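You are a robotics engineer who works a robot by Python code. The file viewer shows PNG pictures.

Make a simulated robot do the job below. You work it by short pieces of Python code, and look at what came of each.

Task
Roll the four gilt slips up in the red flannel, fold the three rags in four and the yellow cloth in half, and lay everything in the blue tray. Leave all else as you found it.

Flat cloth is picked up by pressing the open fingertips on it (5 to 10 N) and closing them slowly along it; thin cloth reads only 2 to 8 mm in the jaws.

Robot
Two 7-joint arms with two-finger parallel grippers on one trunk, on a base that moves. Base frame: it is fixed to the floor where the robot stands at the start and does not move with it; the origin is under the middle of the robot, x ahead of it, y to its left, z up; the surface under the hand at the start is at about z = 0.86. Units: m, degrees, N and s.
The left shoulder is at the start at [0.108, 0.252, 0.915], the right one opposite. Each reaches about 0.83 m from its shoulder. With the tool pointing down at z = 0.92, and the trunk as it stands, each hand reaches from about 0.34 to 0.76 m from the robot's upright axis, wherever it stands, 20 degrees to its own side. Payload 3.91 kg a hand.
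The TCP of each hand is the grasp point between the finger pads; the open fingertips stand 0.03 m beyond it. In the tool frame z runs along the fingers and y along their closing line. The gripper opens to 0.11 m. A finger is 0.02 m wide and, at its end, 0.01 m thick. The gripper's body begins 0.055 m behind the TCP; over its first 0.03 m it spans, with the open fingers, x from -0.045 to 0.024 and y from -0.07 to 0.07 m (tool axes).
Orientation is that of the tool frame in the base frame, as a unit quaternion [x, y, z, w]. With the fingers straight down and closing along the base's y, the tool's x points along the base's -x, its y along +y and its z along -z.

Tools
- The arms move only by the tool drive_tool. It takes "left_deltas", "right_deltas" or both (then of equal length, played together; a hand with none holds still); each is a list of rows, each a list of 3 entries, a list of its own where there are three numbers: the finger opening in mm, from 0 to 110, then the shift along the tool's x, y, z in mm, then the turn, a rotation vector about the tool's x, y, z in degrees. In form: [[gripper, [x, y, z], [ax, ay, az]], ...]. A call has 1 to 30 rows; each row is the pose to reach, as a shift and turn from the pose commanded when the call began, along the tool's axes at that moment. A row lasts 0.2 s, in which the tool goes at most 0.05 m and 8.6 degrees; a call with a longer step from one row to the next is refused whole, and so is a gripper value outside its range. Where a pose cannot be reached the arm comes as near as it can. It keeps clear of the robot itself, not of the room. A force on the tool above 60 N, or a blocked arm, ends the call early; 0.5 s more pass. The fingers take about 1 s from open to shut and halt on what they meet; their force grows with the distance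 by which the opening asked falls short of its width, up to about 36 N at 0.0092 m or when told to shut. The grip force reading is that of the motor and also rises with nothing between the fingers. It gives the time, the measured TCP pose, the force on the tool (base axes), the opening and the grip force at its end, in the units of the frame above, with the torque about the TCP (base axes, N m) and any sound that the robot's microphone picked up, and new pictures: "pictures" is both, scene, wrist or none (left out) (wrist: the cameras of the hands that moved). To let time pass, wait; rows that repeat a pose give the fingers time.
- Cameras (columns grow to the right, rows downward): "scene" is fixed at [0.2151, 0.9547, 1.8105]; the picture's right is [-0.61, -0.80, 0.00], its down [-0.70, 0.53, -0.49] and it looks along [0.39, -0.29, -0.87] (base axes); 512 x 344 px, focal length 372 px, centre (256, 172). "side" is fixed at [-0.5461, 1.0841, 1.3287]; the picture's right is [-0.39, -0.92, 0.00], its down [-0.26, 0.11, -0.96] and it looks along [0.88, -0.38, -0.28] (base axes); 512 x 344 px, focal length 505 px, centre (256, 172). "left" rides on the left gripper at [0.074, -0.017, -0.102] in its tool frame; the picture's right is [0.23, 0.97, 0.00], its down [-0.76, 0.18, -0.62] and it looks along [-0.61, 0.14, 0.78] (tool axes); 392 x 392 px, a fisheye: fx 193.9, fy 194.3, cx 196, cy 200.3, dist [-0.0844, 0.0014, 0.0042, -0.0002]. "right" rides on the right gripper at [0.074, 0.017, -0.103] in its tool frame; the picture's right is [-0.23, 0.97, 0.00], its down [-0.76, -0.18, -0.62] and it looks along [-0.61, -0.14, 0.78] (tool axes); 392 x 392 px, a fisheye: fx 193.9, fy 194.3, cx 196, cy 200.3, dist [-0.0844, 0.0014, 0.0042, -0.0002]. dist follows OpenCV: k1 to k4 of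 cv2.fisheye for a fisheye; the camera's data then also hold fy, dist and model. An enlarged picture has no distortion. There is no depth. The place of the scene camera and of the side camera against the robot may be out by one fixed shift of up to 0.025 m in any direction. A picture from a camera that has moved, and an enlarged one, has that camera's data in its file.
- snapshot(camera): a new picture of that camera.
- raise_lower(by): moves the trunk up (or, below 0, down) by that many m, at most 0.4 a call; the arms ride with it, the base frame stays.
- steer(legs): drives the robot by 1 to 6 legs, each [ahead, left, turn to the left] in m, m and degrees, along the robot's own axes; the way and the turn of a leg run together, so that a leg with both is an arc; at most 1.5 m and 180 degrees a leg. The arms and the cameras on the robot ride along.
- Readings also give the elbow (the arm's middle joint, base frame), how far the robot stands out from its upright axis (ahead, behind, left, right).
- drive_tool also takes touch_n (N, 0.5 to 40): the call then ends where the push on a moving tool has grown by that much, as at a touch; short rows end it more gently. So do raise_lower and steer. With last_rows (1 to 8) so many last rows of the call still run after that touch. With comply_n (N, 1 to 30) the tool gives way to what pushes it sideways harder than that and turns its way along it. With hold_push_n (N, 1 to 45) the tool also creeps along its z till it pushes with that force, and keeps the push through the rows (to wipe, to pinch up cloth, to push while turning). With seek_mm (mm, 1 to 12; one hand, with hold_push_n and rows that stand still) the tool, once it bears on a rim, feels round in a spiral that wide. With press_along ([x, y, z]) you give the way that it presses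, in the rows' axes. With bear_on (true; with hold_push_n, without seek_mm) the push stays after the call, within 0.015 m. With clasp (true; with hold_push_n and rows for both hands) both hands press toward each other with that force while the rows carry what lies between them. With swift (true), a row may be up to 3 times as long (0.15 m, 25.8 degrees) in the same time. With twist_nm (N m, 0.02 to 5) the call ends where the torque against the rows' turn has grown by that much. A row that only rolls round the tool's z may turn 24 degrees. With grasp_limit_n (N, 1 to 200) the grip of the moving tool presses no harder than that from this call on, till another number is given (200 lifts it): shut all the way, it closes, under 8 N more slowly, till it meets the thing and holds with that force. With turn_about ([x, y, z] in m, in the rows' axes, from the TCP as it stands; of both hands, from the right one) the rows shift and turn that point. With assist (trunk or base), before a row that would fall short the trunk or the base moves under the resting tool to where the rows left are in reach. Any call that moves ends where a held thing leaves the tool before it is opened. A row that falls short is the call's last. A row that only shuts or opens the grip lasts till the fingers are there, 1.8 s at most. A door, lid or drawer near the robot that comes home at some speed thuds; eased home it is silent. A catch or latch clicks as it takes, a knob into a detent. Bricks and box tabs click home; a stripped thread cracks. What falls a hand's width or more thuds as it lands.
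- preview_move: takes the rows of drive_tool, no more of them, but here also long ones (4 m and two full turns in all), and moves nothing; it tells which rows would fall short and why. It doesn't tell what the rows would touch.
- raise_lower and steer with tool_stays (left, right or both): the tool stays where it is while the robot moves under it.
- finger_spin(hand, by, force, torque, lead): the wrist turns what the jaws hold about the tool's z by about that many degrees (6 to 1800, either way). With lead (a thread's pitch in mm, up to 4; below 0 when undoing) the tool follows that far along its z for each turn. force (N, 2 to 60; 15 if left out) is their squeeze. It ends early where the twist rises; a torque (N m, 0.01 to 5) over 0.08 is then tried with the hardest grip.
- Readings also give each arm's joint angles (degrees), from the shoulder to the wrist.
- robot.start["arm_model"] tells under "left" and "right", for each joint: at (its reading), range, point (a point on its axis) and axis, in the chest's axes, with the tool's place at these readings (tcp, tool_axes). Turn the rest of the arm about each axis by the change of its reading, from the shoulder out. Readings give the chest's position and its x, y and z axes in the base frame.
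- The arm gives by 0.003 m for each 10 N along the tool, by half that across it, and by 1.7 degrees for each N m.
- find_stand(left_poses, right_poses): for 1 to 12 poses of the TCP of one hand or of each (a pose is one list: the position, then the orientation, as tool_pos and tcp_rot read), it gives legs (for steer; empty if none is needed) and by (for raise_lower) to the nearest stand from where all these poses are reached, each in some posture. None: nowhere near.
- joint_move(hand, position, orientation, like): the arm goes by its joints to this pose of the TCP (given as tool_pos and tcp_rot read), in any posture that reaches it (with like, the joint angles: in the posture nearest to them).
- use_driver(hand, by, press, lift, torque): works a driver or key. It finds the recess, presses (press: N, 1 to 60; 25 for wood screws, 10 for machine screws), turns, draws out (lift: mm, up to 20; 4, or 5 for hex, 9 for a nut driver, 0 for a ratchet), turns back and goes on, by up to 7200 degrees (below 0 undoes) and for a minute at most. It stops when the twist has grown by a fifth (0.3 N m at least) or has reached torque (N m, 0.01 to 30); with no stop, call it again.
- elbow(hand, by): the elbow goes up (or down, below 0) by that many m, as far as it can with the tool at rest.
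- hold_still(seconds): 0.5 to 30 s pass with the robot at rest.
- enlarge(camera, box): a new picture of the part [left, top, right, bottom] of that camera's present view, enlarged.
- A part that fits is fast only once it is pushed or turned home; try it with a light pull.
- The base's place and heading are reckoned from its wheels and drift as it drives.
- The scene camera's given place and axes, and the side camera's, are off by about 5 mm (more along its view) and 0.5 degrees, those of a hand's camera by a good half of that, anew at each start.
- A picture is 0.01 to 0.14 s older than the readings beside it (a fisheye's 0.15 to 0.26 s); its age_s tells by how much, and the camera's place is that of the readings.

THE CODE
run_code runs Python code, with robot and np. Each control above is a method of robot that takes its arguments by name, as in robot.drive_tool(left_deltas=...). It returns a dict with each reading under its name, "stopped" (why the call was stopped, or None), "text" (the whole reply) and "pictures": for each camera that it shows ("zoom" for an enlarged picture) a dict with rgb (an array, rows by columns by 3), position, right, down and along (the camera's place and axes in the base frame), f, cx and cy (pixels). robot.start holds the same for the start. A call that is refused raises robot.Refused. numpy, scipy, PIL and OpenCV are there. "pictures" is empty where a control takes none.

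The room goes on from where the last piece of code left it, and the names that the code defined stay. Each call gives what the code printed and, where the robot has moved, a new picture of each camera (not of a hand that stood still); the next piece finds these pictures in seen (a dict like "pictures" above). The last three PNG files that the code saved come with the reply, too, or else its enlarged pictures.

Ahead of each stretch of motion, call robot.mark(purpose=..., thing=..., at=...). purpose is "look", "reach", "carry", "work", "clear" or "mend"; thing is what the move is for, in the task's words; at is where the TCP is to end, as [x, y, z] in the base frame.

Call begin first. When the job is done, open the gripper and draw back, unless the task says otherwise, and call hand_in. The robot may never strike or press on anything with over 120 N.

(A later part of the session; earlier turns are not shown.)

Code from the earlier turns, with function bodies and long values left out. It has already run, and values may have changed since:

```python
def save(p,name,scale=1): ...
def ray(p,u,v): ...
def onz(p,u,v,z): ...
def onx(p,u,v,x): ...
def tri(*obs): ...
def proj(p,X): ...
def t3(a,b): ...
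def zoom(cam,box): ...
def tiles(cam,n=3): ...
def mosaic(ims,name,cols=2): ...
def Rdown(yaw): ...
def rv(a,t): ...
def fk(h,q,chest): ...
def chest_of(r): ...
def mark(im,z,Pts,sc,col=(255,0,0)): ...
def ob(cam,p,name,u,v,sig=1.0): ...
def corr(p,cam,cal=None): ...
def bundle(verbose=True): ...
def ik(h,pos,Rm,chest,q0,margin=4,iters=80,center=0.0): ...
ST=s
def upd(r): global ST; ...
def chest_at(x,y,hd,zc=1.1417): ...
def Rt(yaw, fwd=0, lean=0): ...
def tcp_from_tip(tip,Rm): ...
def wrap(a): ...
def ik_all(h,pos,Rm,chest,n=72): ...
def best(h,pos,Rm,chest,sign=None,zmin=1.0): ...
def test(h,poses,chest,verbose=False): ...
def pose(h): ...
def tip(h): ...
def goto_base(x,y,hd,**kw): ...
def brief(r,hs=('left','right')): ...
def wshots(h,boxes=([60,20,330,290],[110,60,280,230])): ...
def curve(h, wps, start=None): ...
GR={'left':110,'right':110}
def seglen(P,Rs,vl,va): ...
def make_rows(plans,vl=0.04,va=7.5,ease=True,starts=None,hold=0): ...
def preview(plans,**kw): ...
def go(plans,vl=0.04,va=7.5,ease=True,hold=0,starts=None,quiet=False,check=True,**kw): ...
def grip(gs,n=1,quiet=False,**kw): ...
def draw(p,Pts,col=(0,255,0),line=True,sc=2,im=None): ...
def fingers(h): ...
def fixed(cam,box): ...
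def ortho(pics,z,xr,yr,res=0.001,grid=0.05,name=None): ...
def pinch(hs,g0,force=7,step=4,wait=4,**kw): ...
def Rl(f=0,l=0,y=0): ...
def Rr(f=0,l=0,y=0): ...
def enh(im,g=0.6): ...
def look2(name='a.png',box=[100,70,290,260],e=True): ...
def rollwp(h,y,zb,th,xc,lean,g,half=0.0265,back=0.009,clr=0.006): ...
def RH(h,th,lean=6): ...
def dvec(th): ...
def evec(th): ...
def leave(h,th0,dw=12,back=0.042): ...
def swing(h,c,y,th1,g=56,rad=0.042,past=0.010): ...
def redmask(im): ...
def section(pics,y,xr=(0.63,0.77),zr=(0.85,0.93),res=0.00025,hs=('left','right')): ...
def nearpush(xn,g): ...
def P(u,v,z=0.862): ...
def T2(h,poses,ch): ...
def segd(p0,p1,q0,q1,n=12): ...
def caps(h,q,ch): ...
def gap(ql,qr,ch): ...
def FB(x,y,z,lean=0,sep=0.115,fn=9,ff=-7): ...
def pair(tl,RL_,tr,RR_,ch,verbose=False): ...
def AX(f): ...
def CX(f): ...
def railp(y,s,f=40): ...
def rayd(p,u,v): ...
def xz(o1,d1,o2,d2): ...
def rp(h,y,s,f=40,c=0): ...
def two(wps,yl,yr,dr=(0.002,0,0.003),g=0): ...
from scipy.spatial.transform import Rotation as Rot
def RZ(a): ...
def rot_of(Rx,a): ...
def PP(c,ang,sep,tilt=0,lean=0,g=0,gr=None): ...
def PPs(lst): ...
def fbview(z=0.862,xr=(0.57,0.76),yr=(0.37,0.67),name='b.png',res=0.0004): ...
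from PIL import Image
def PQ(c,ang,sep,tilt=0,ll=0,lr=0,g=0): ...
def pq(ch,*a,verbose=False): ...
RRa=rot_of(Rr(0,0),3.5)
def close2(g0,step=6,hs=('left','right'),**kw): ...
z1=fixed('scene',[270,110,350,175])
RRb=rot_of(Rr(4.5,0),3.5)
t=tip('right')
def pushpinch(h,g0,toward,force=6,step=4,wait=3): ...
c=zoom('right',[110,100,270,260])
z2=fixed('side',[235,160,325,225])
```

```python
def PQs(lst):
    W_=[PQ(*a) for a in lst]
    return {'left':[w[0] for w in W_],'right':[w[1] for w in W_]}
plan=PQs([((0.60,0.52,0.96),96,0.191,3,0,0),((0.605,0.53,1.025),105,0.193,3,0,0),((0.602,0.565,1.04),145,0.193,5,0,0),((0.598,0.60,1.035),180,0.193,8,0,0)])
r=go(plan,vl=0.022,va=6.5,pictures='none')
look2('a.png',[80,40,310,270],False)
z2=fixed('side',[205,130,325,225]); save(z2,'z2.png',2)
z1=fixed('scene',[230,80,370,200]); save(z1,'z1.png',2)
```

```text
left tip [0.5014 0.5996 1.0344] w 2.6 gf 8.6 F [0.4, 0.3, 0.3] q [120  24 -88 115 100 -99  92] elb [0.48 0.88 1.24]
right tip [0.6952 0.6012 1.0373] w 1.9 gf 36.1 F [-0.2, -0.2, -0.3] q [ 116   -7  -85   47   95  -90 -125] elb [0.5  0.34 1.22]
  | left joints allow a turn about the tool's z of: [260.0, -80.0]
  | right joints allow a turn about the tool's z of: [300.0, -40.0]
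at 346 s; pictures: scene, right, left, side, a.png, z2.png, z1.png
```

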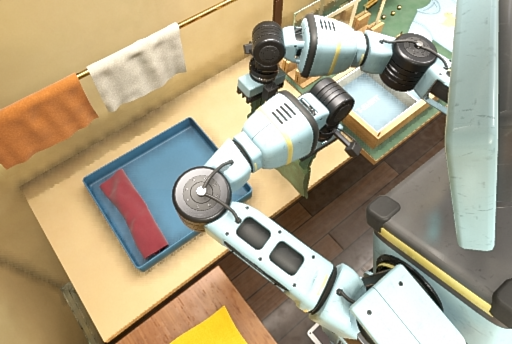

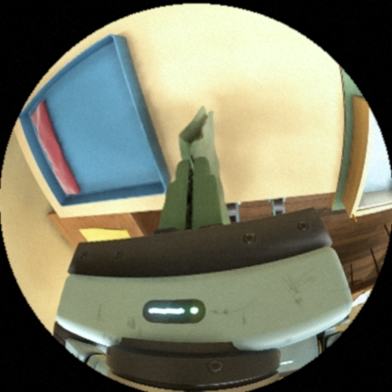

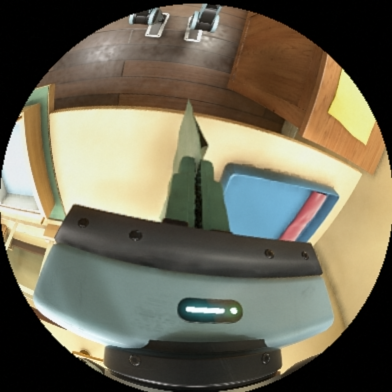

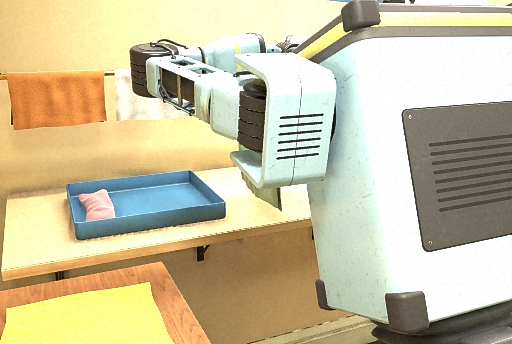

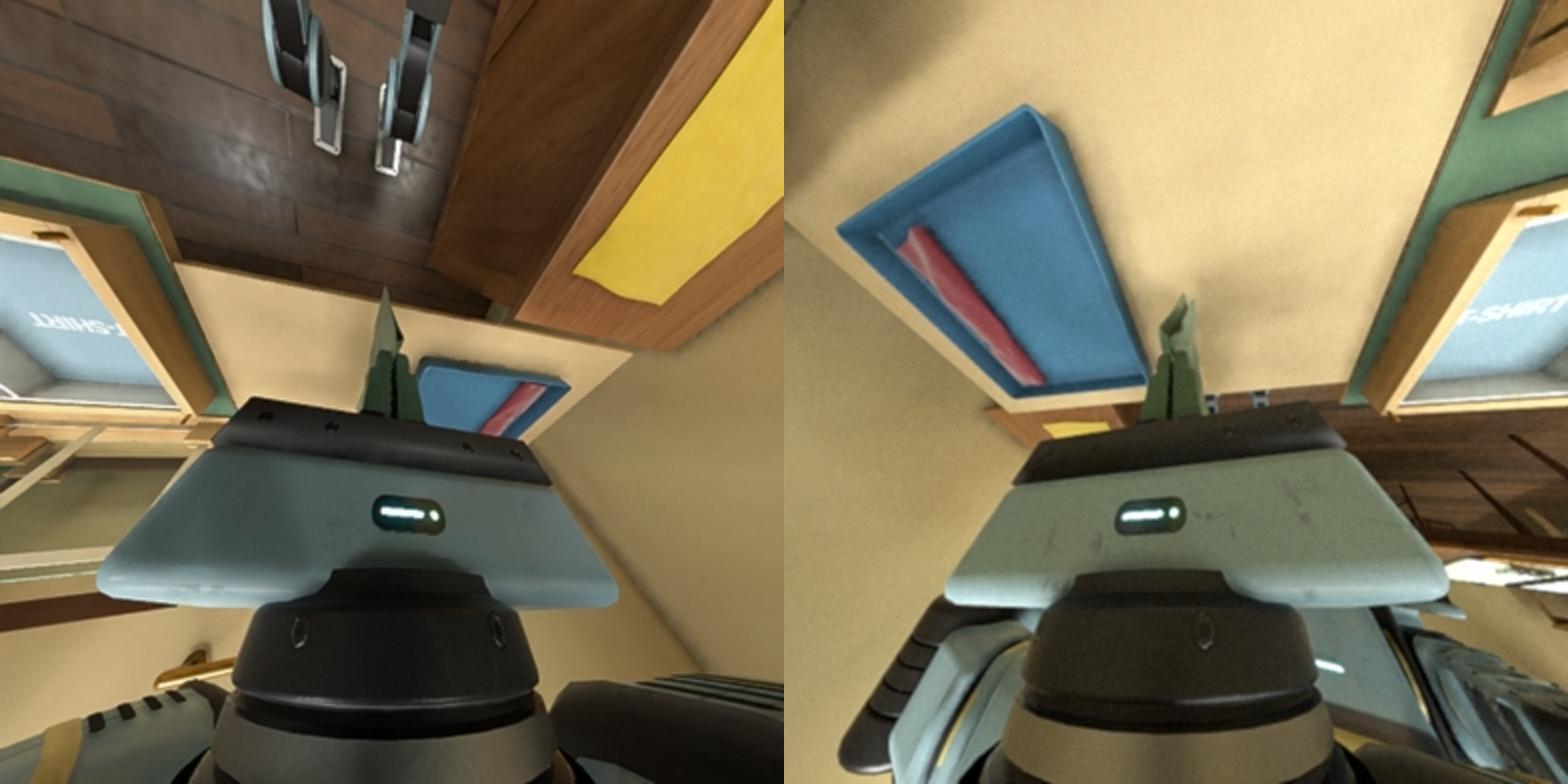

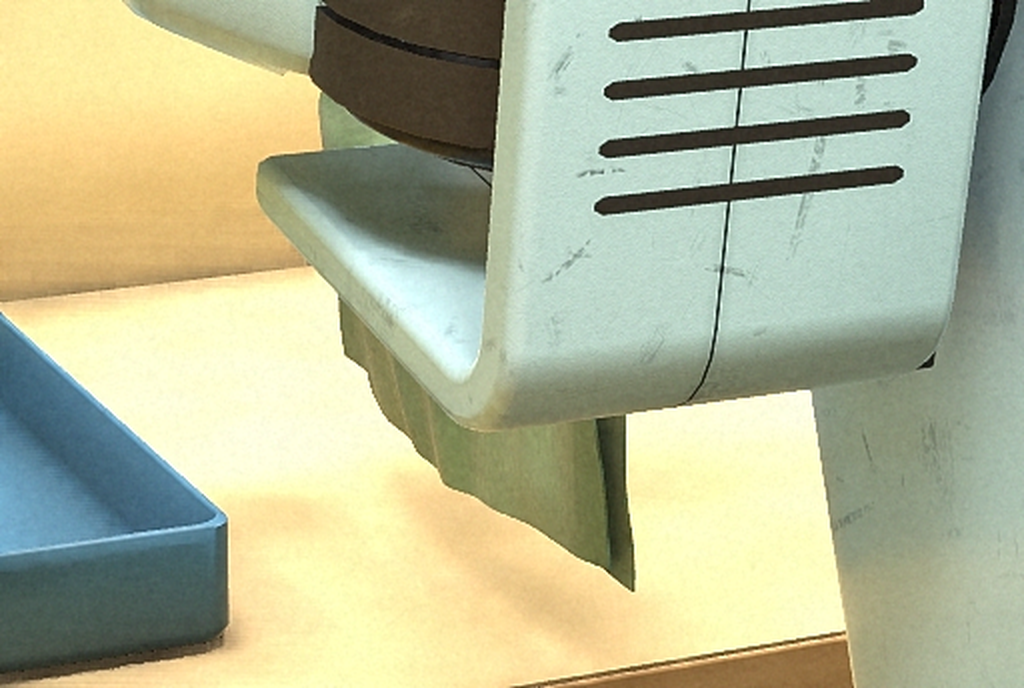

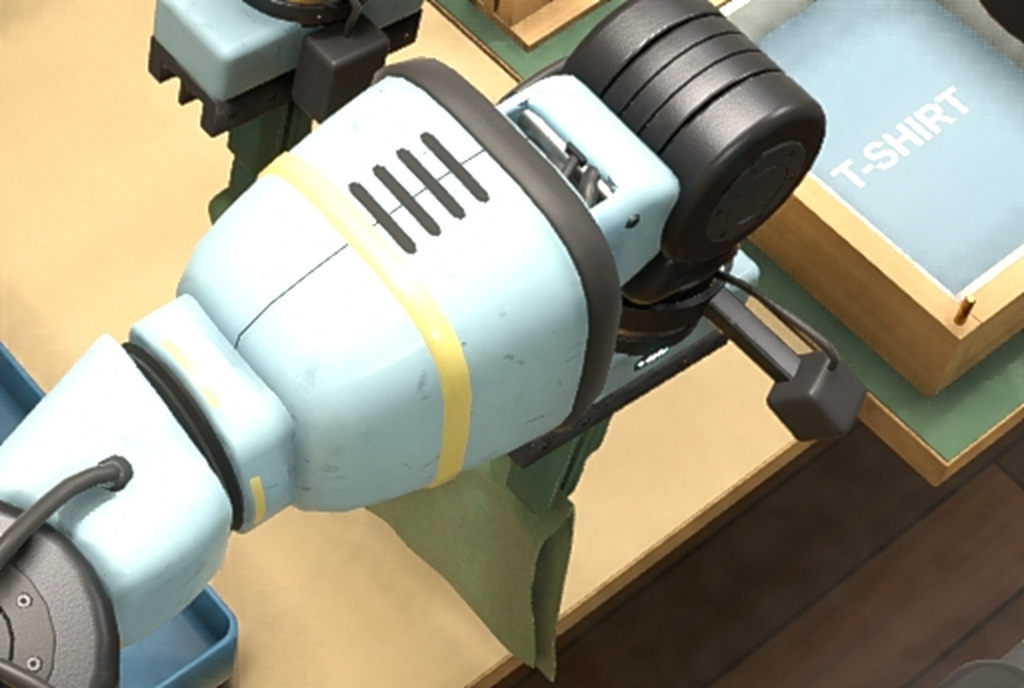

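```python
print(tri((z1,553/2,682/2),(z2,635/2,591/2)),tri((z1,535/2,667/2),(z2,609/2,570/2)))
pl=list(robot.snapshot(camera='left')['pictures'].values())[0]
print('edge',[onz(pl,u,v,0.856).round(4) for u,v in [(100,107),(150,112),(250,127)]])
print('edge scene',[onz(z1,u/2,v/2,0.857).round(4) for u,v in [(562,617),(800,452),(470,686)]])
a=zoom('left',[150,80,240,180]); b=zoom('right',[150,85,240,185])
im=Image.new('RGB',(1568,784))
for i,p in enumerate([a,b]):
    x=p['rgb'].astype(float); x=(255*(x/255)**0.7).astype(np.uint8)
    im.paste(Image.fromarray(x).resize((784,784),Image.LANCZOS),(i*784,0))
im.save('a.png')
```

```text
(array([0.4675, 0.6025, 0.8993]), [0.0, 0.0]) (array([0.4773, 0.6066, 0.904 ]), [0.0006, 0.0006])
edge [array([0.4997, 0.4593, 0.856 ]), array([0.5051, 0.5476, 0.856 ]), array([0.4985, 0.722 , 0.856 ])]
edge scene [array([0.503 , 0.5581, 0.857 ]), array([0.5   , 0.3951, 0.857 ]), array([0.5019, 0.6192, 0.857 ])]
at 346 s; pictures: a.png
```

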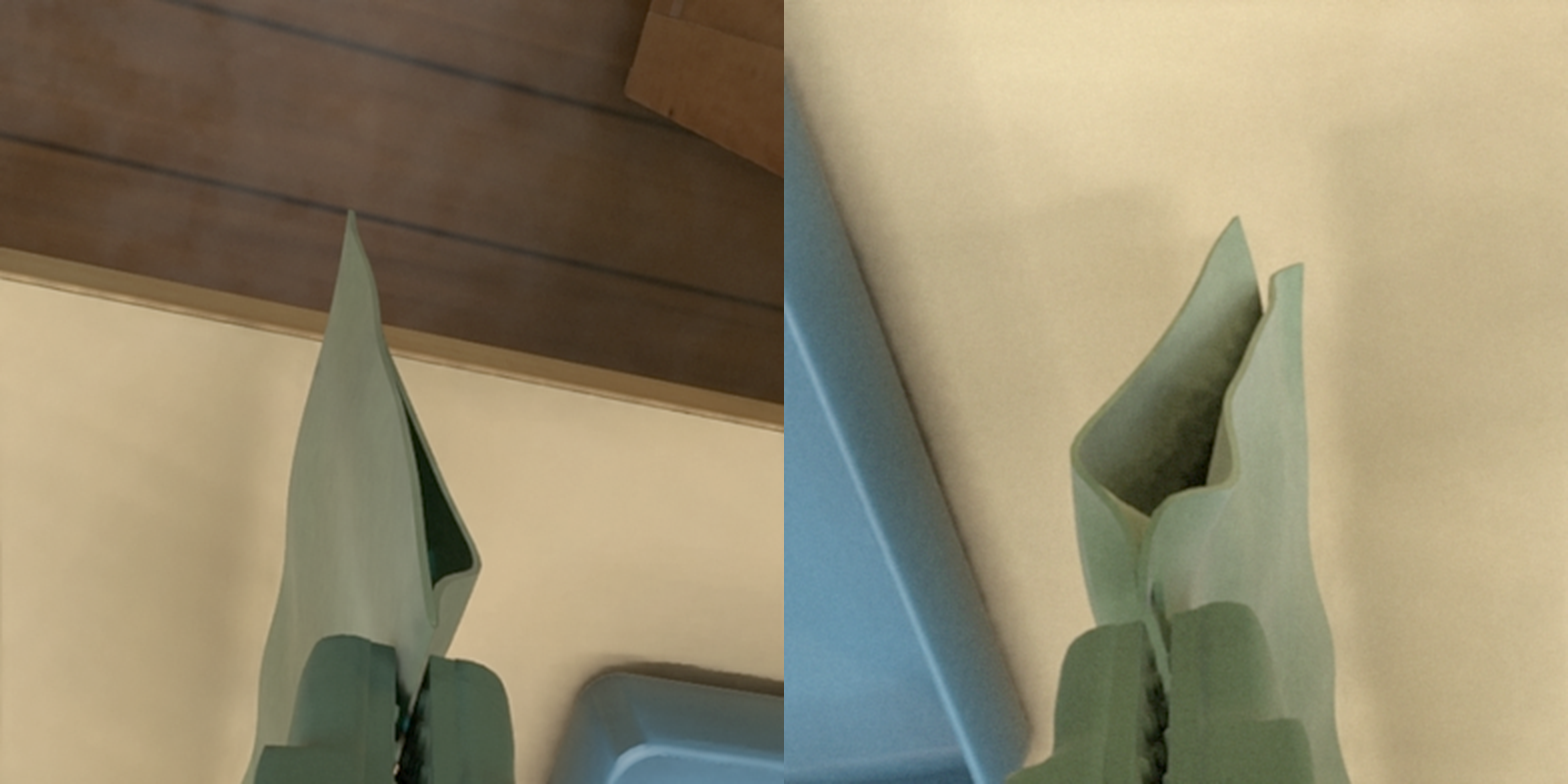

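```python
robot.mark(purpose='work',thing='green rag',at=[0.499,0.478,0.90])
plan=PQs([((0.598,0.632,1.012),180,0.1945,8,0,0),((0.598,0.622,0.99),180,0.1945,12,0,0),((0.598,0.59,0.965),179,0.1945,17,0,0),((0.597,0.545,0.925),178,0.1945,23,0,0),((0.596,0.51,0.89),177,0.1945,27,0,0),((0.596,0.488,0.872),177,0.1945,28,0,0)])
r=go(plan,vl=0.013,va=5,pictures='none')
pl,pr=fbview(0.860,(0.44,0.74),(0.44,0.68),res=0.0005)
z2=fixed('side',[235,170,335,235]); save(z2,'z2.png',2)
```

```text
left tip [0.4992 0.4939 0.8712] w 2.6 gf 9.2 F [0.1, 0.2, 0.6] q [ 108  -11 -109   84   90 -100   92] elb [0.49 0.68 1.16]
right tip [0.6935 0.4824 0.8757] w 1.9 gf 36.2 F [0.3, -0.1, 0.3] q [  94   24  -84   75   94  -64 -131] elb [0.47 0.16 1.1 ]
  | left joints allow a turn about the tool's z of: [260.0, -80.0]
  | right joints allow a turn about the tool's z of: [300.0, -40.0]
at 351 s; pictures: scene, right, left, side, b.png, z2.png
```

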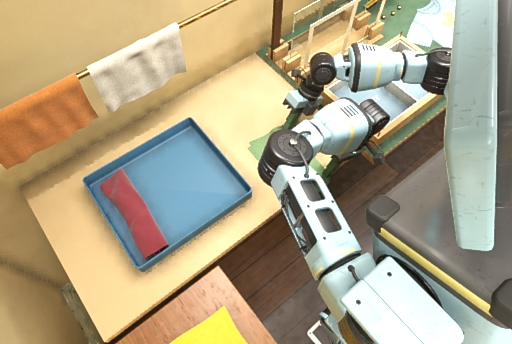

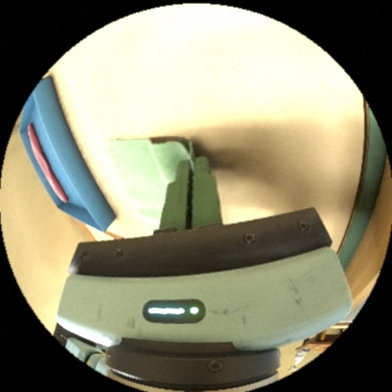

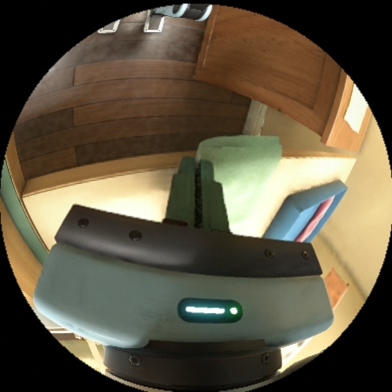

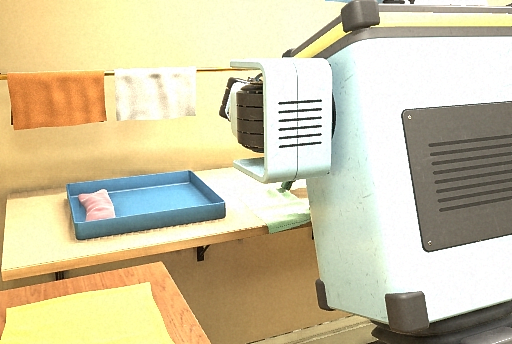

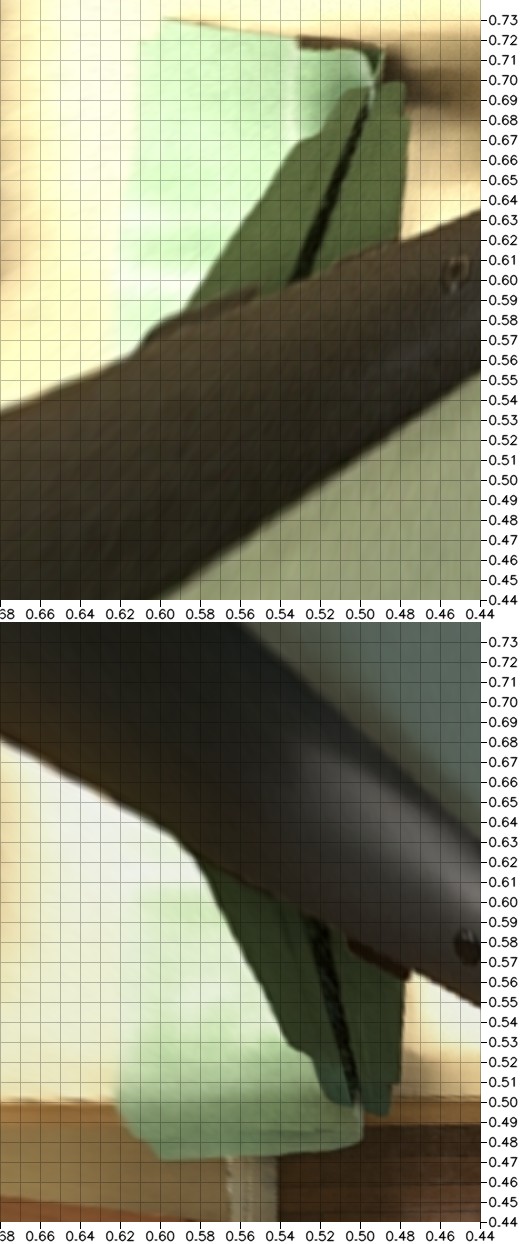

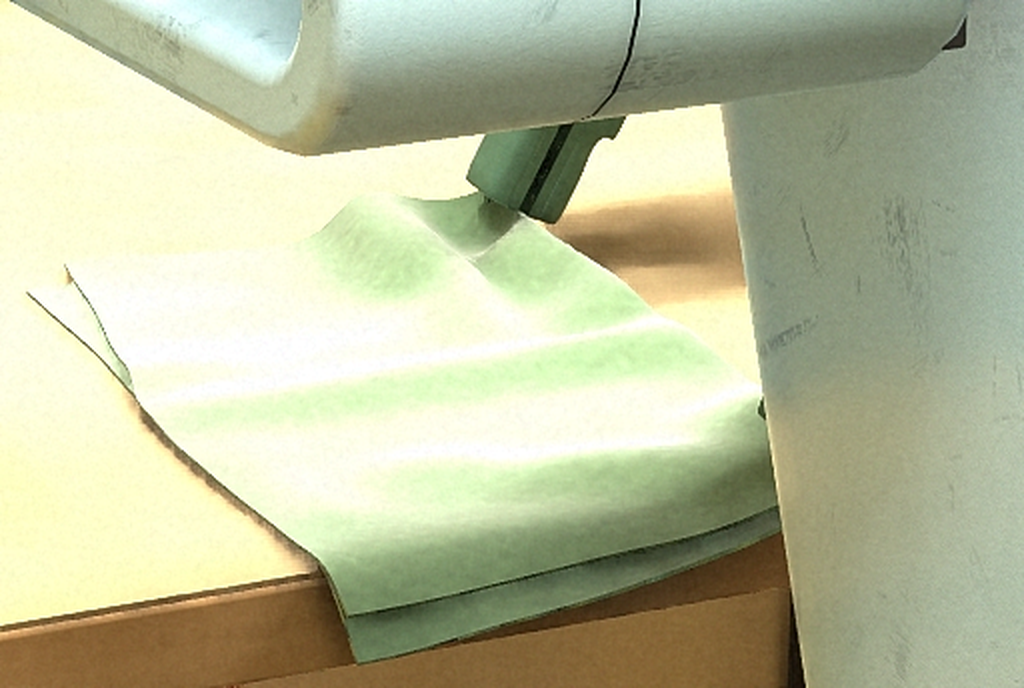

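```python
robot.mark(purpose='clear',thing='green rag',at=[0.53,0.56,0.95])
plan=PQs([((0.596,0.488,0.873),177,0.1945,28,0,0,16),((0.596,0.484,0.881),177,0.1945,28,0,0,22),((0.596,0.476,0.897),177,0.1945,26,0,0,22),((0.605,0.495,0.925),175,0.1945,14,0,0,22),((0.615,0.53,0.935),170,0.1945,4,0,0,22)])
r=go(plan,vl=0.012,va=6,pictures='none')
pl,pr=fbview(0.860,(0.45,0.75),(0.44,0.68),res=0.0005)
z2=fixed('side',[235,170,335,235]); save(z2,'z2.png',2)
```

```text
left tip [0.519  0.5463 0.9352] w 22.2 gf 0.0 F [0.2, 0.2, 0.8] q [112  16 -98 108  89 -87  82] elb [0.5  0.84 1.2 ]
right tip [0.7113 0.5128 0.9386] w 21.8 gf 0.1 F [0.0, -0.1, 0.1] q [ 108    5  -91   59   90  -84 -116] elb [0.5  0.27 1.17]
  | left joints allow a turn about the tool's z of: [250.0, -90.0]
  | right joints allow a turn about the tool's z of: [290.0, -50.0]
at 354 s; pictures: scene, right, left, side, b.png, z2.png
```

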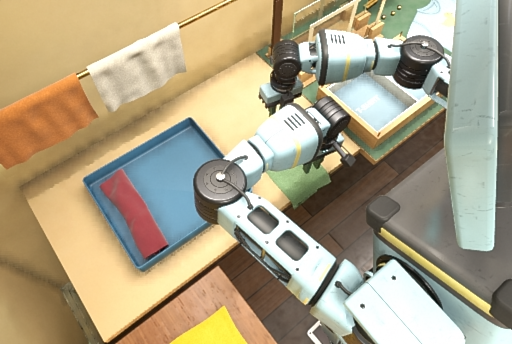

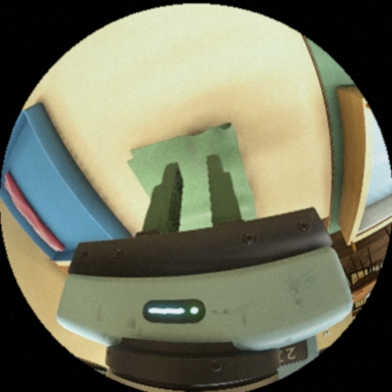

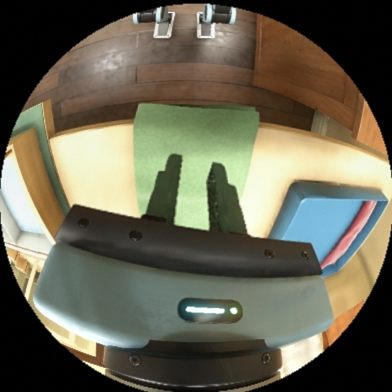

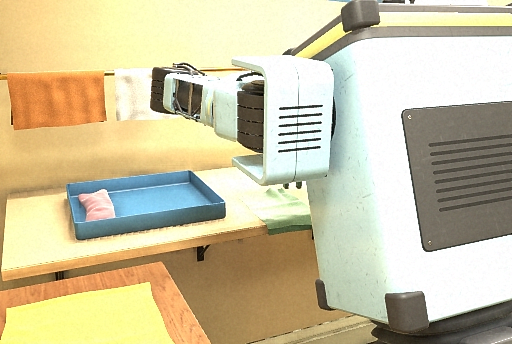

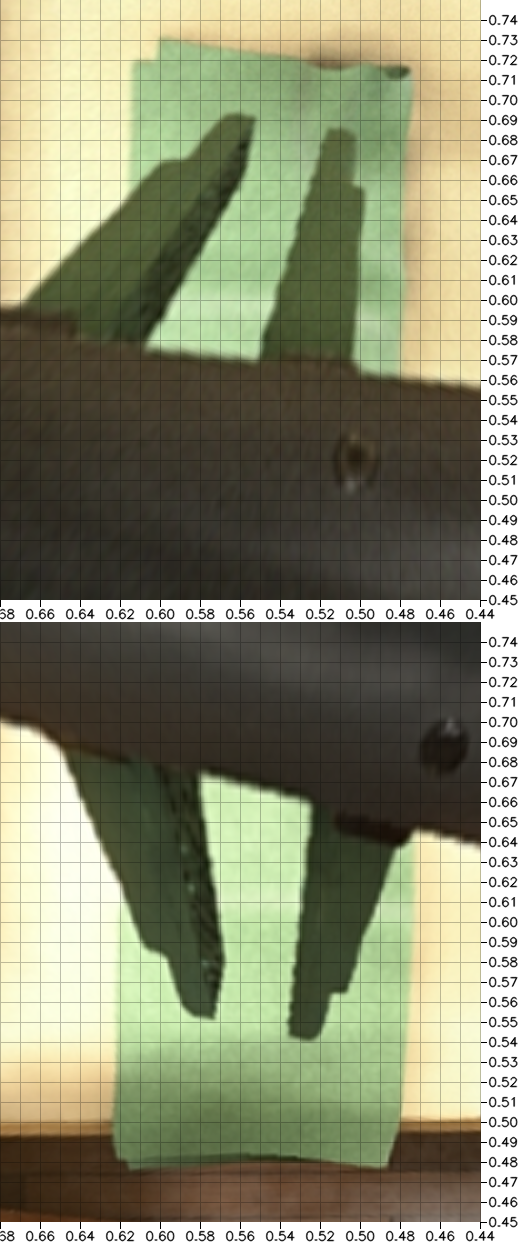

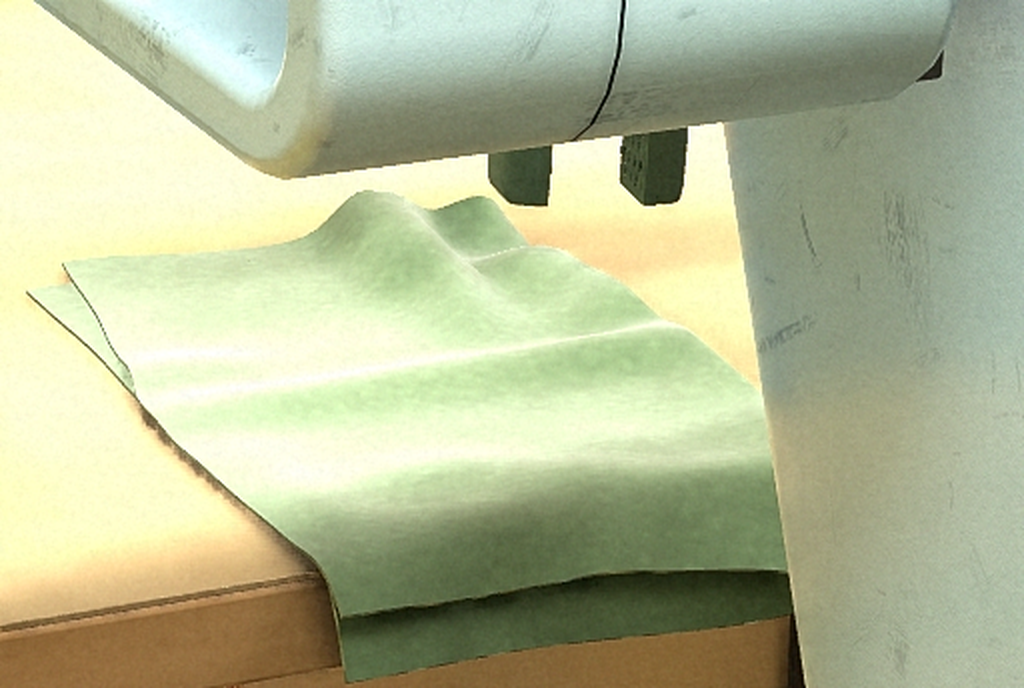

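```python
robot.mark(purpose='work',thing='green rag',at=[0.532,0.595,0.89])
R0l=rot_of(Rl(0,0),90)
r=go({'left':[(np.array([0.54,0.585,0.89]),R0l,14),(np.array([0.545,0.597,0.866]),R0l,14)]},vl=0.015,pictures='none')
def stroke(h,d,force=3,n=4,wait=3):
    Rm=pose(h)[1]; Rm=Rm if isinstance(Rm,np.ndarray) and Rm.shape==(3,3) else Rot.from_quat(Rm).as_matrix()
    v=Rm.T@np.array(d,float)*1000
    rows=[[float(GR[h]),[0,0,0],[0,0,0]]]*wait+[[float(GR[h]),[float(x) for x in v*(i+1)/n],[0,0,0]] for i in range(n)]
    r=robot.drive_tool(**{h+'_deltas':rows},hold_push_n=force); upd(r); brief(r,[h]); return r
r=stroke('left',[-0.012,0,0])
z2=fixed('side',[235,170,335,235]); save(z2,'z2.png',2)
pl,pr=fbview(0.860,(0.45,0.75),(0.44,0.68),res=0.0005)
```

```text
left tip [0.5453 0.5977 0.8662] w 14.4 gf 0.0 F [0.3, 0.7, 0.9] q [ 106   26 -102  107   81  -78   83] elb [0.48 0.89 1.16]
  | left joints allow a turn about the tool's z of: [250.0, -90.0]
left tip [0.5339 0.5975 0.8627] w 14.4 gf 0.0 F [0.5, 0.2, 0.5] q [ 105   26 -102  110   80  -78   85] elb [0.48 0.89 1.15]
  | left joints allow a turn about the tool's z of: [250.0, -90.0]
at 358 s; pictures: scene, left, side, z2.png, b.png
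```

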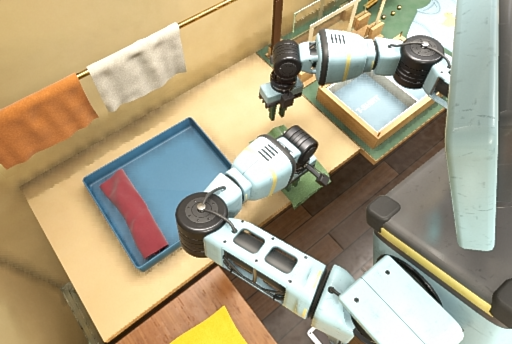

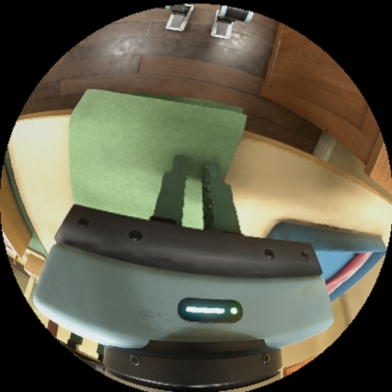

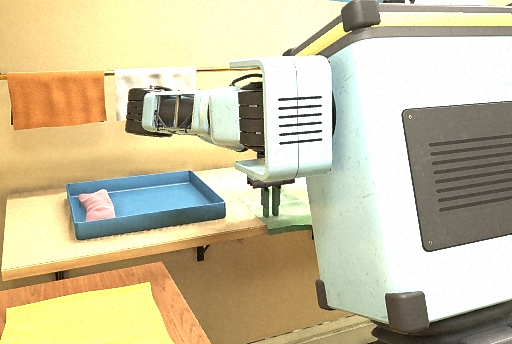

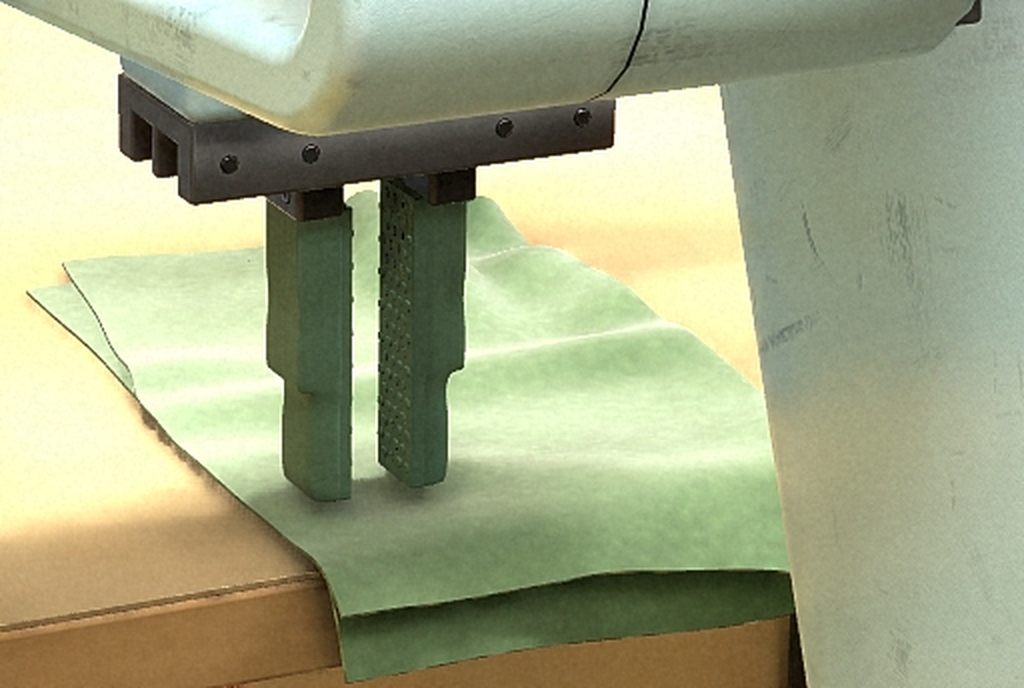

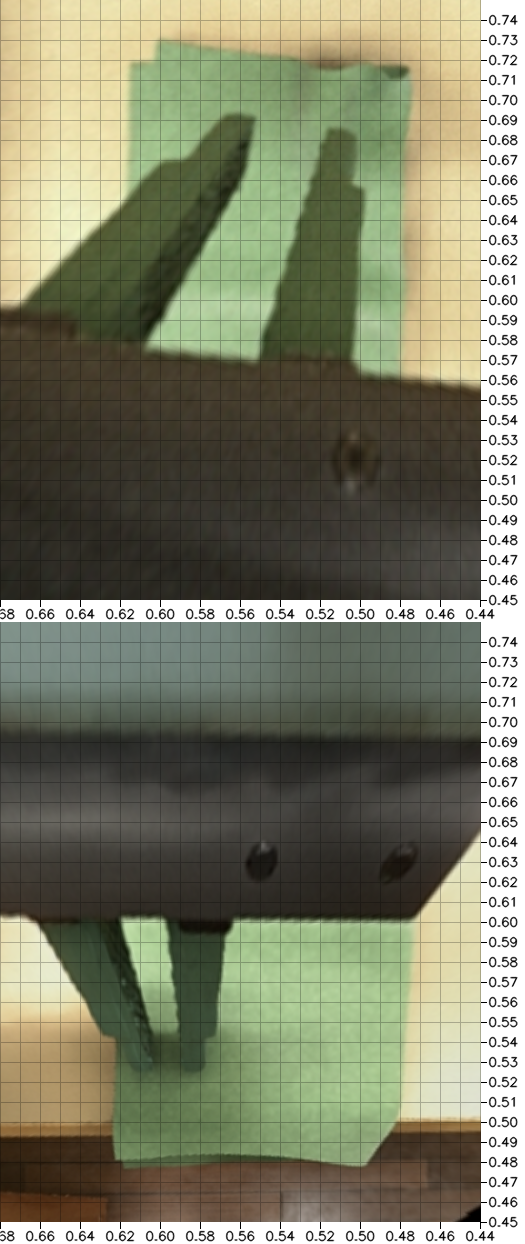

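```python
r=go({'left':[(np.array([0.534,0.5975,0.8583]),R0l,14)]},vl=0.003,ease=False,pictures='none',hold=1)
r=go({'left':[(np.array([0.522,0.5975,0.8583]),R0l,14)]},vl=0.004,ease=False,pictures='none')
z2=fixed('side',[235,170,335,235]); save(z2,'z2.png',2)
pl,pr=fbview(0.860,(0.45,0.75),(0.44,0.68),res=0.0005)
```

```text
left tip [0.534  0.5971 0.859 ] w 14.4 gf 0.0 F [0.3, 0.6, 2.6] q [ 105   26 -103  109   80  -78   85] elb [0.48 0.89 1.15]
  | left joints allow a turn about the tool's z of: [250.0, -90.0]
left tip [0.5227 0.5978 0.8588] w 14.4 gf 0.0 F [1.8, 0.3, 3.8] q [ 105   27 -103  112   79  -78   87] elb [0.48 0.9  1.15]
  | left joints allow a turn about the tool's z of: [260.0, -90.0]
at 360 s; pictures: scene, left, side, z2.png, b.png
```

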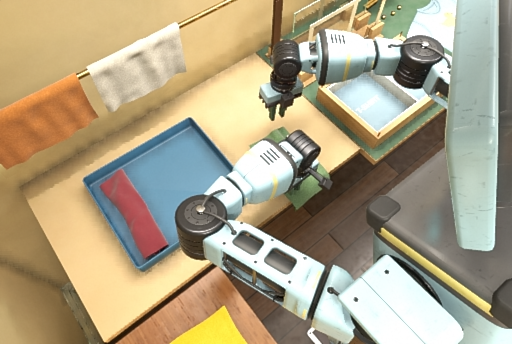

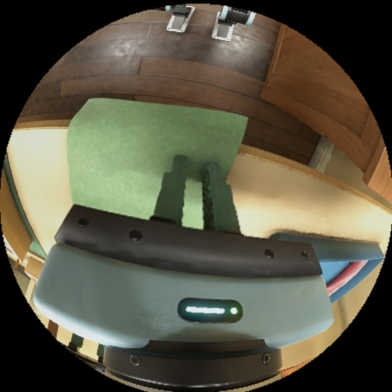

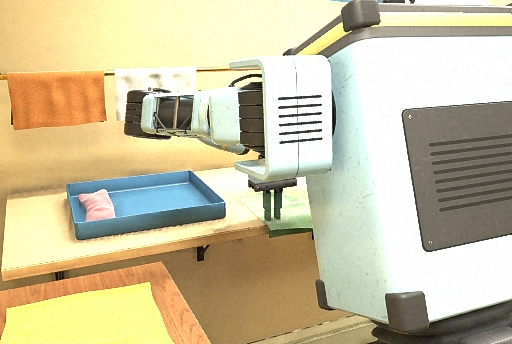

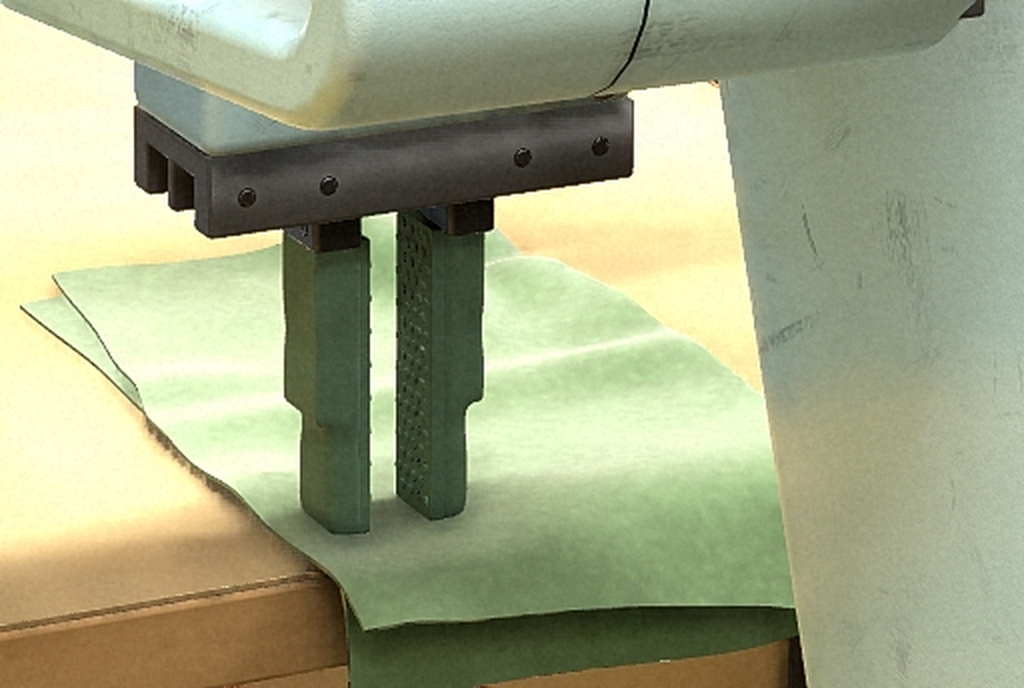

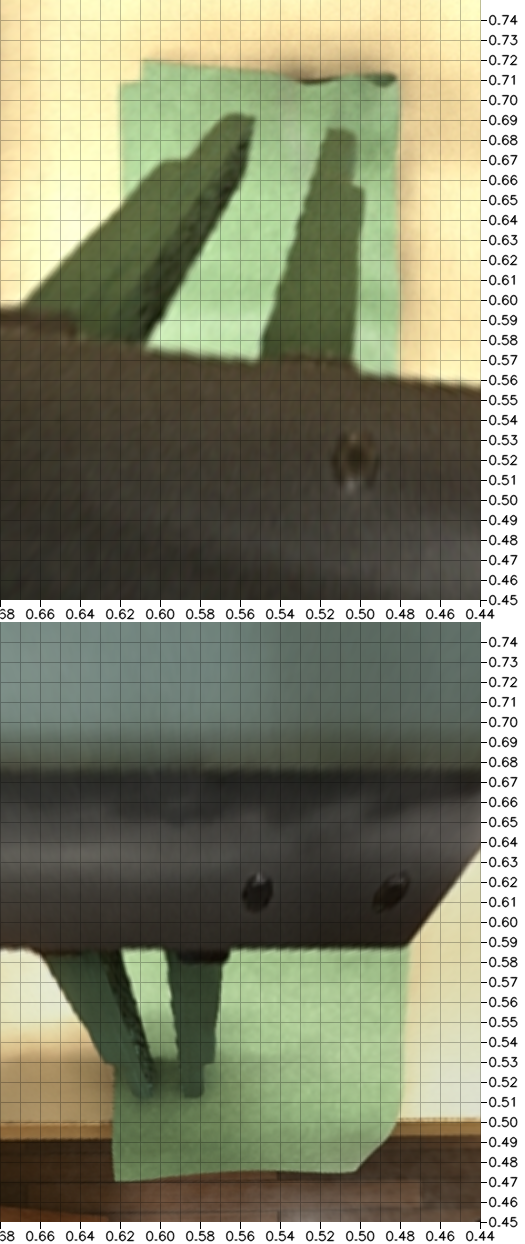

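```python
robot.mark(purpose='mend',thing='green rag',at=[0.705,0.63,0.892])
R0r=rot_of(Rr(0,0),90)
r=go({'right':[(np.array([0.70,0.59,0.92]),rot_of(Rr(0,3),85),20),(np.array([0.69,0.6315,0.888]),rot_of(Rr(0,3),90),20),(np.array([0.69,0.6315,0.872]),rot_of(Rr(0,3),90),20)]},vl=0.015,pictures='none')
pr=list(robot.snapshot(camera='right')['pictures'].values())[0]
c=zoom('right',[130,100,260,230]); save(c,'c.png',2)
o=ortho([c],0.8625,(0.66,0.74),(0.58,0.67),0.00015,0.005,'o.png')
```

```text
Traceback (most recent call last):
  File "code130", line 3, in <module>
    r=go({'right':[(np.array([0.70,0.59,0.92]),rot_of(Rr(0,3),85),20),(np.array([0.69,0.6315,0.888]),rot_of(Rr(0,3),90),20),(np.array([0.69,0.6315,0.872]),rot_of(Rr(0,3),90),20)]},vl=0.015,pictures='none')
  File "code16", line 41, in go
    if 'fall short' in t and 'no row' not in t: raise RuntimeError(t)
                                                ^^^^^^^^^^^^^^^^^^^^^
RuntimeError: right hand would fall short: row 10, 11, 12 (row 10: the arm would meet the robot's body; short by 0.011 m and 1.0 degrees; the last pose is in reach with the trunk moved by -0.05 m; with assist the robot looks for a place from which the rows are in reach)
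at 360 s; pictures: scene, side
```

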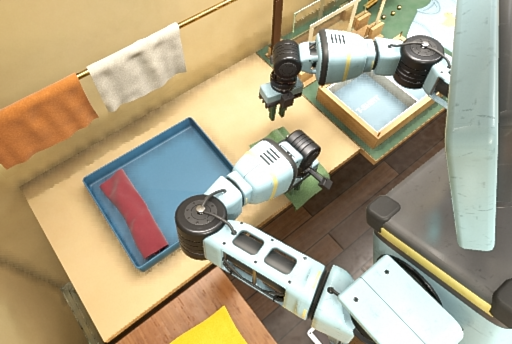

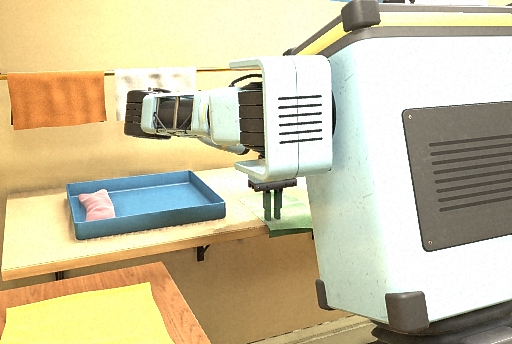

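```python
R20r=rot_of(Rr(20,0),90)
plan={'right':[(np.array([0.70,0.585,0.915]),rot_of(Rr(14,0),86),8),(np.array([0.688,0.621,0.885]),R20r,0),(np.array([0.688,0.621,0.872]),R20r,0)]}
r=go(plan,vl=0.015,pictures='none')
c=zoom('right',[130,100,260,230]); save(c,'c.png',2)
o=ortho([c],0.8625,(0.66,0.74),(0.58,0.67),0.00015,0.005,'o.png')
```

```text
right tip [0.6885 0.6216 0.872 ] w 0.0 gf 27.9 F [0.3, -0.6, -0.1] q [  98   -2  -88   53   89  -68 -127] elb [0.49 0.31 1.11]
  | right joints allow a turn about the tool's z of: [300.0, -40.0]
at 362 s; pictures: scene, right, side, c.png, o.png
```

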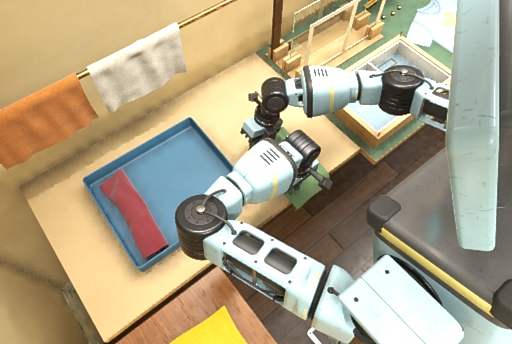

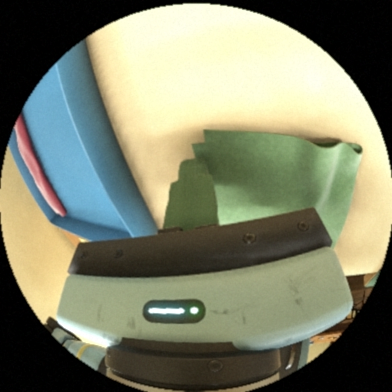

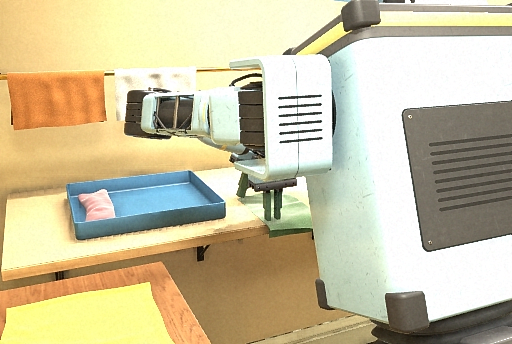

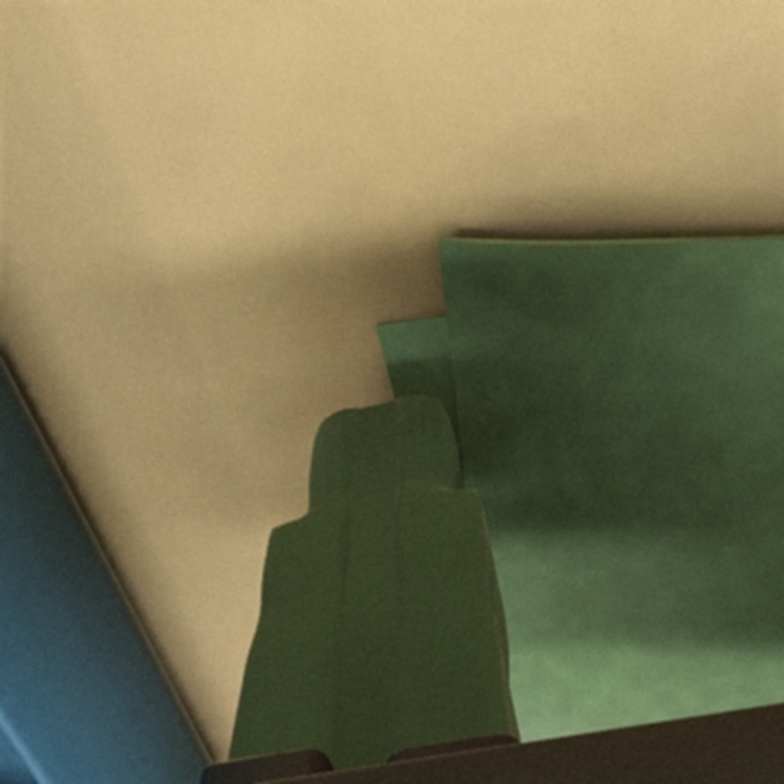

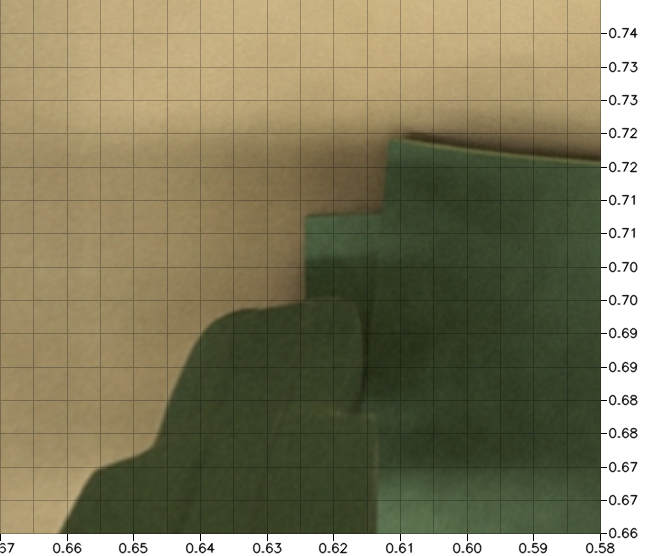

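```python
r=go({'right':[(np.array([0.6885,0.624,0.8615]),R20r,0)]},vl=0.0035,ease=False,pictures='none',hold=1)
F=ST['right_contact_force'][2]; zc_=0.8615-max(0,(8-F))*0.0003
r=go({'right':[(np.array([0.6885,0.624,zc_]),R20r,0),(np.array([0.7025,0.624,zc_]),R20r,0)]},vl=0.003,ease=False,pictures='none')
z2=fixed('side',[235,175,335,245]); save(z2,'z2.png',2)
c=zoom('right',[150,90,370,270]); save(c,'c.png',2)
```

```text
right tip [0.6882 0.6234 0.8655] w 0.0 gf 27.8 F [0.7, -1.9, 8.0] q [  97   -3  -88   52   89  -68 -128] elb [0.49 0.31 1.11]
  | right joints allow a turn about the tool's z of: [300.0, -40.0]
right tip [0.698  0.6261 0.8654] w 0.0 gf 27.5 F [-8.7, -1.0, 16.1] q [  96   -6  -86   44   91  -69 -133] elb [0.49 0.33 1.11]
  | right joints allow a turn about the tool's z of: [300.0, -40.0]
at 366 s; pictures: scene, right, side, z2.png, c.png
```

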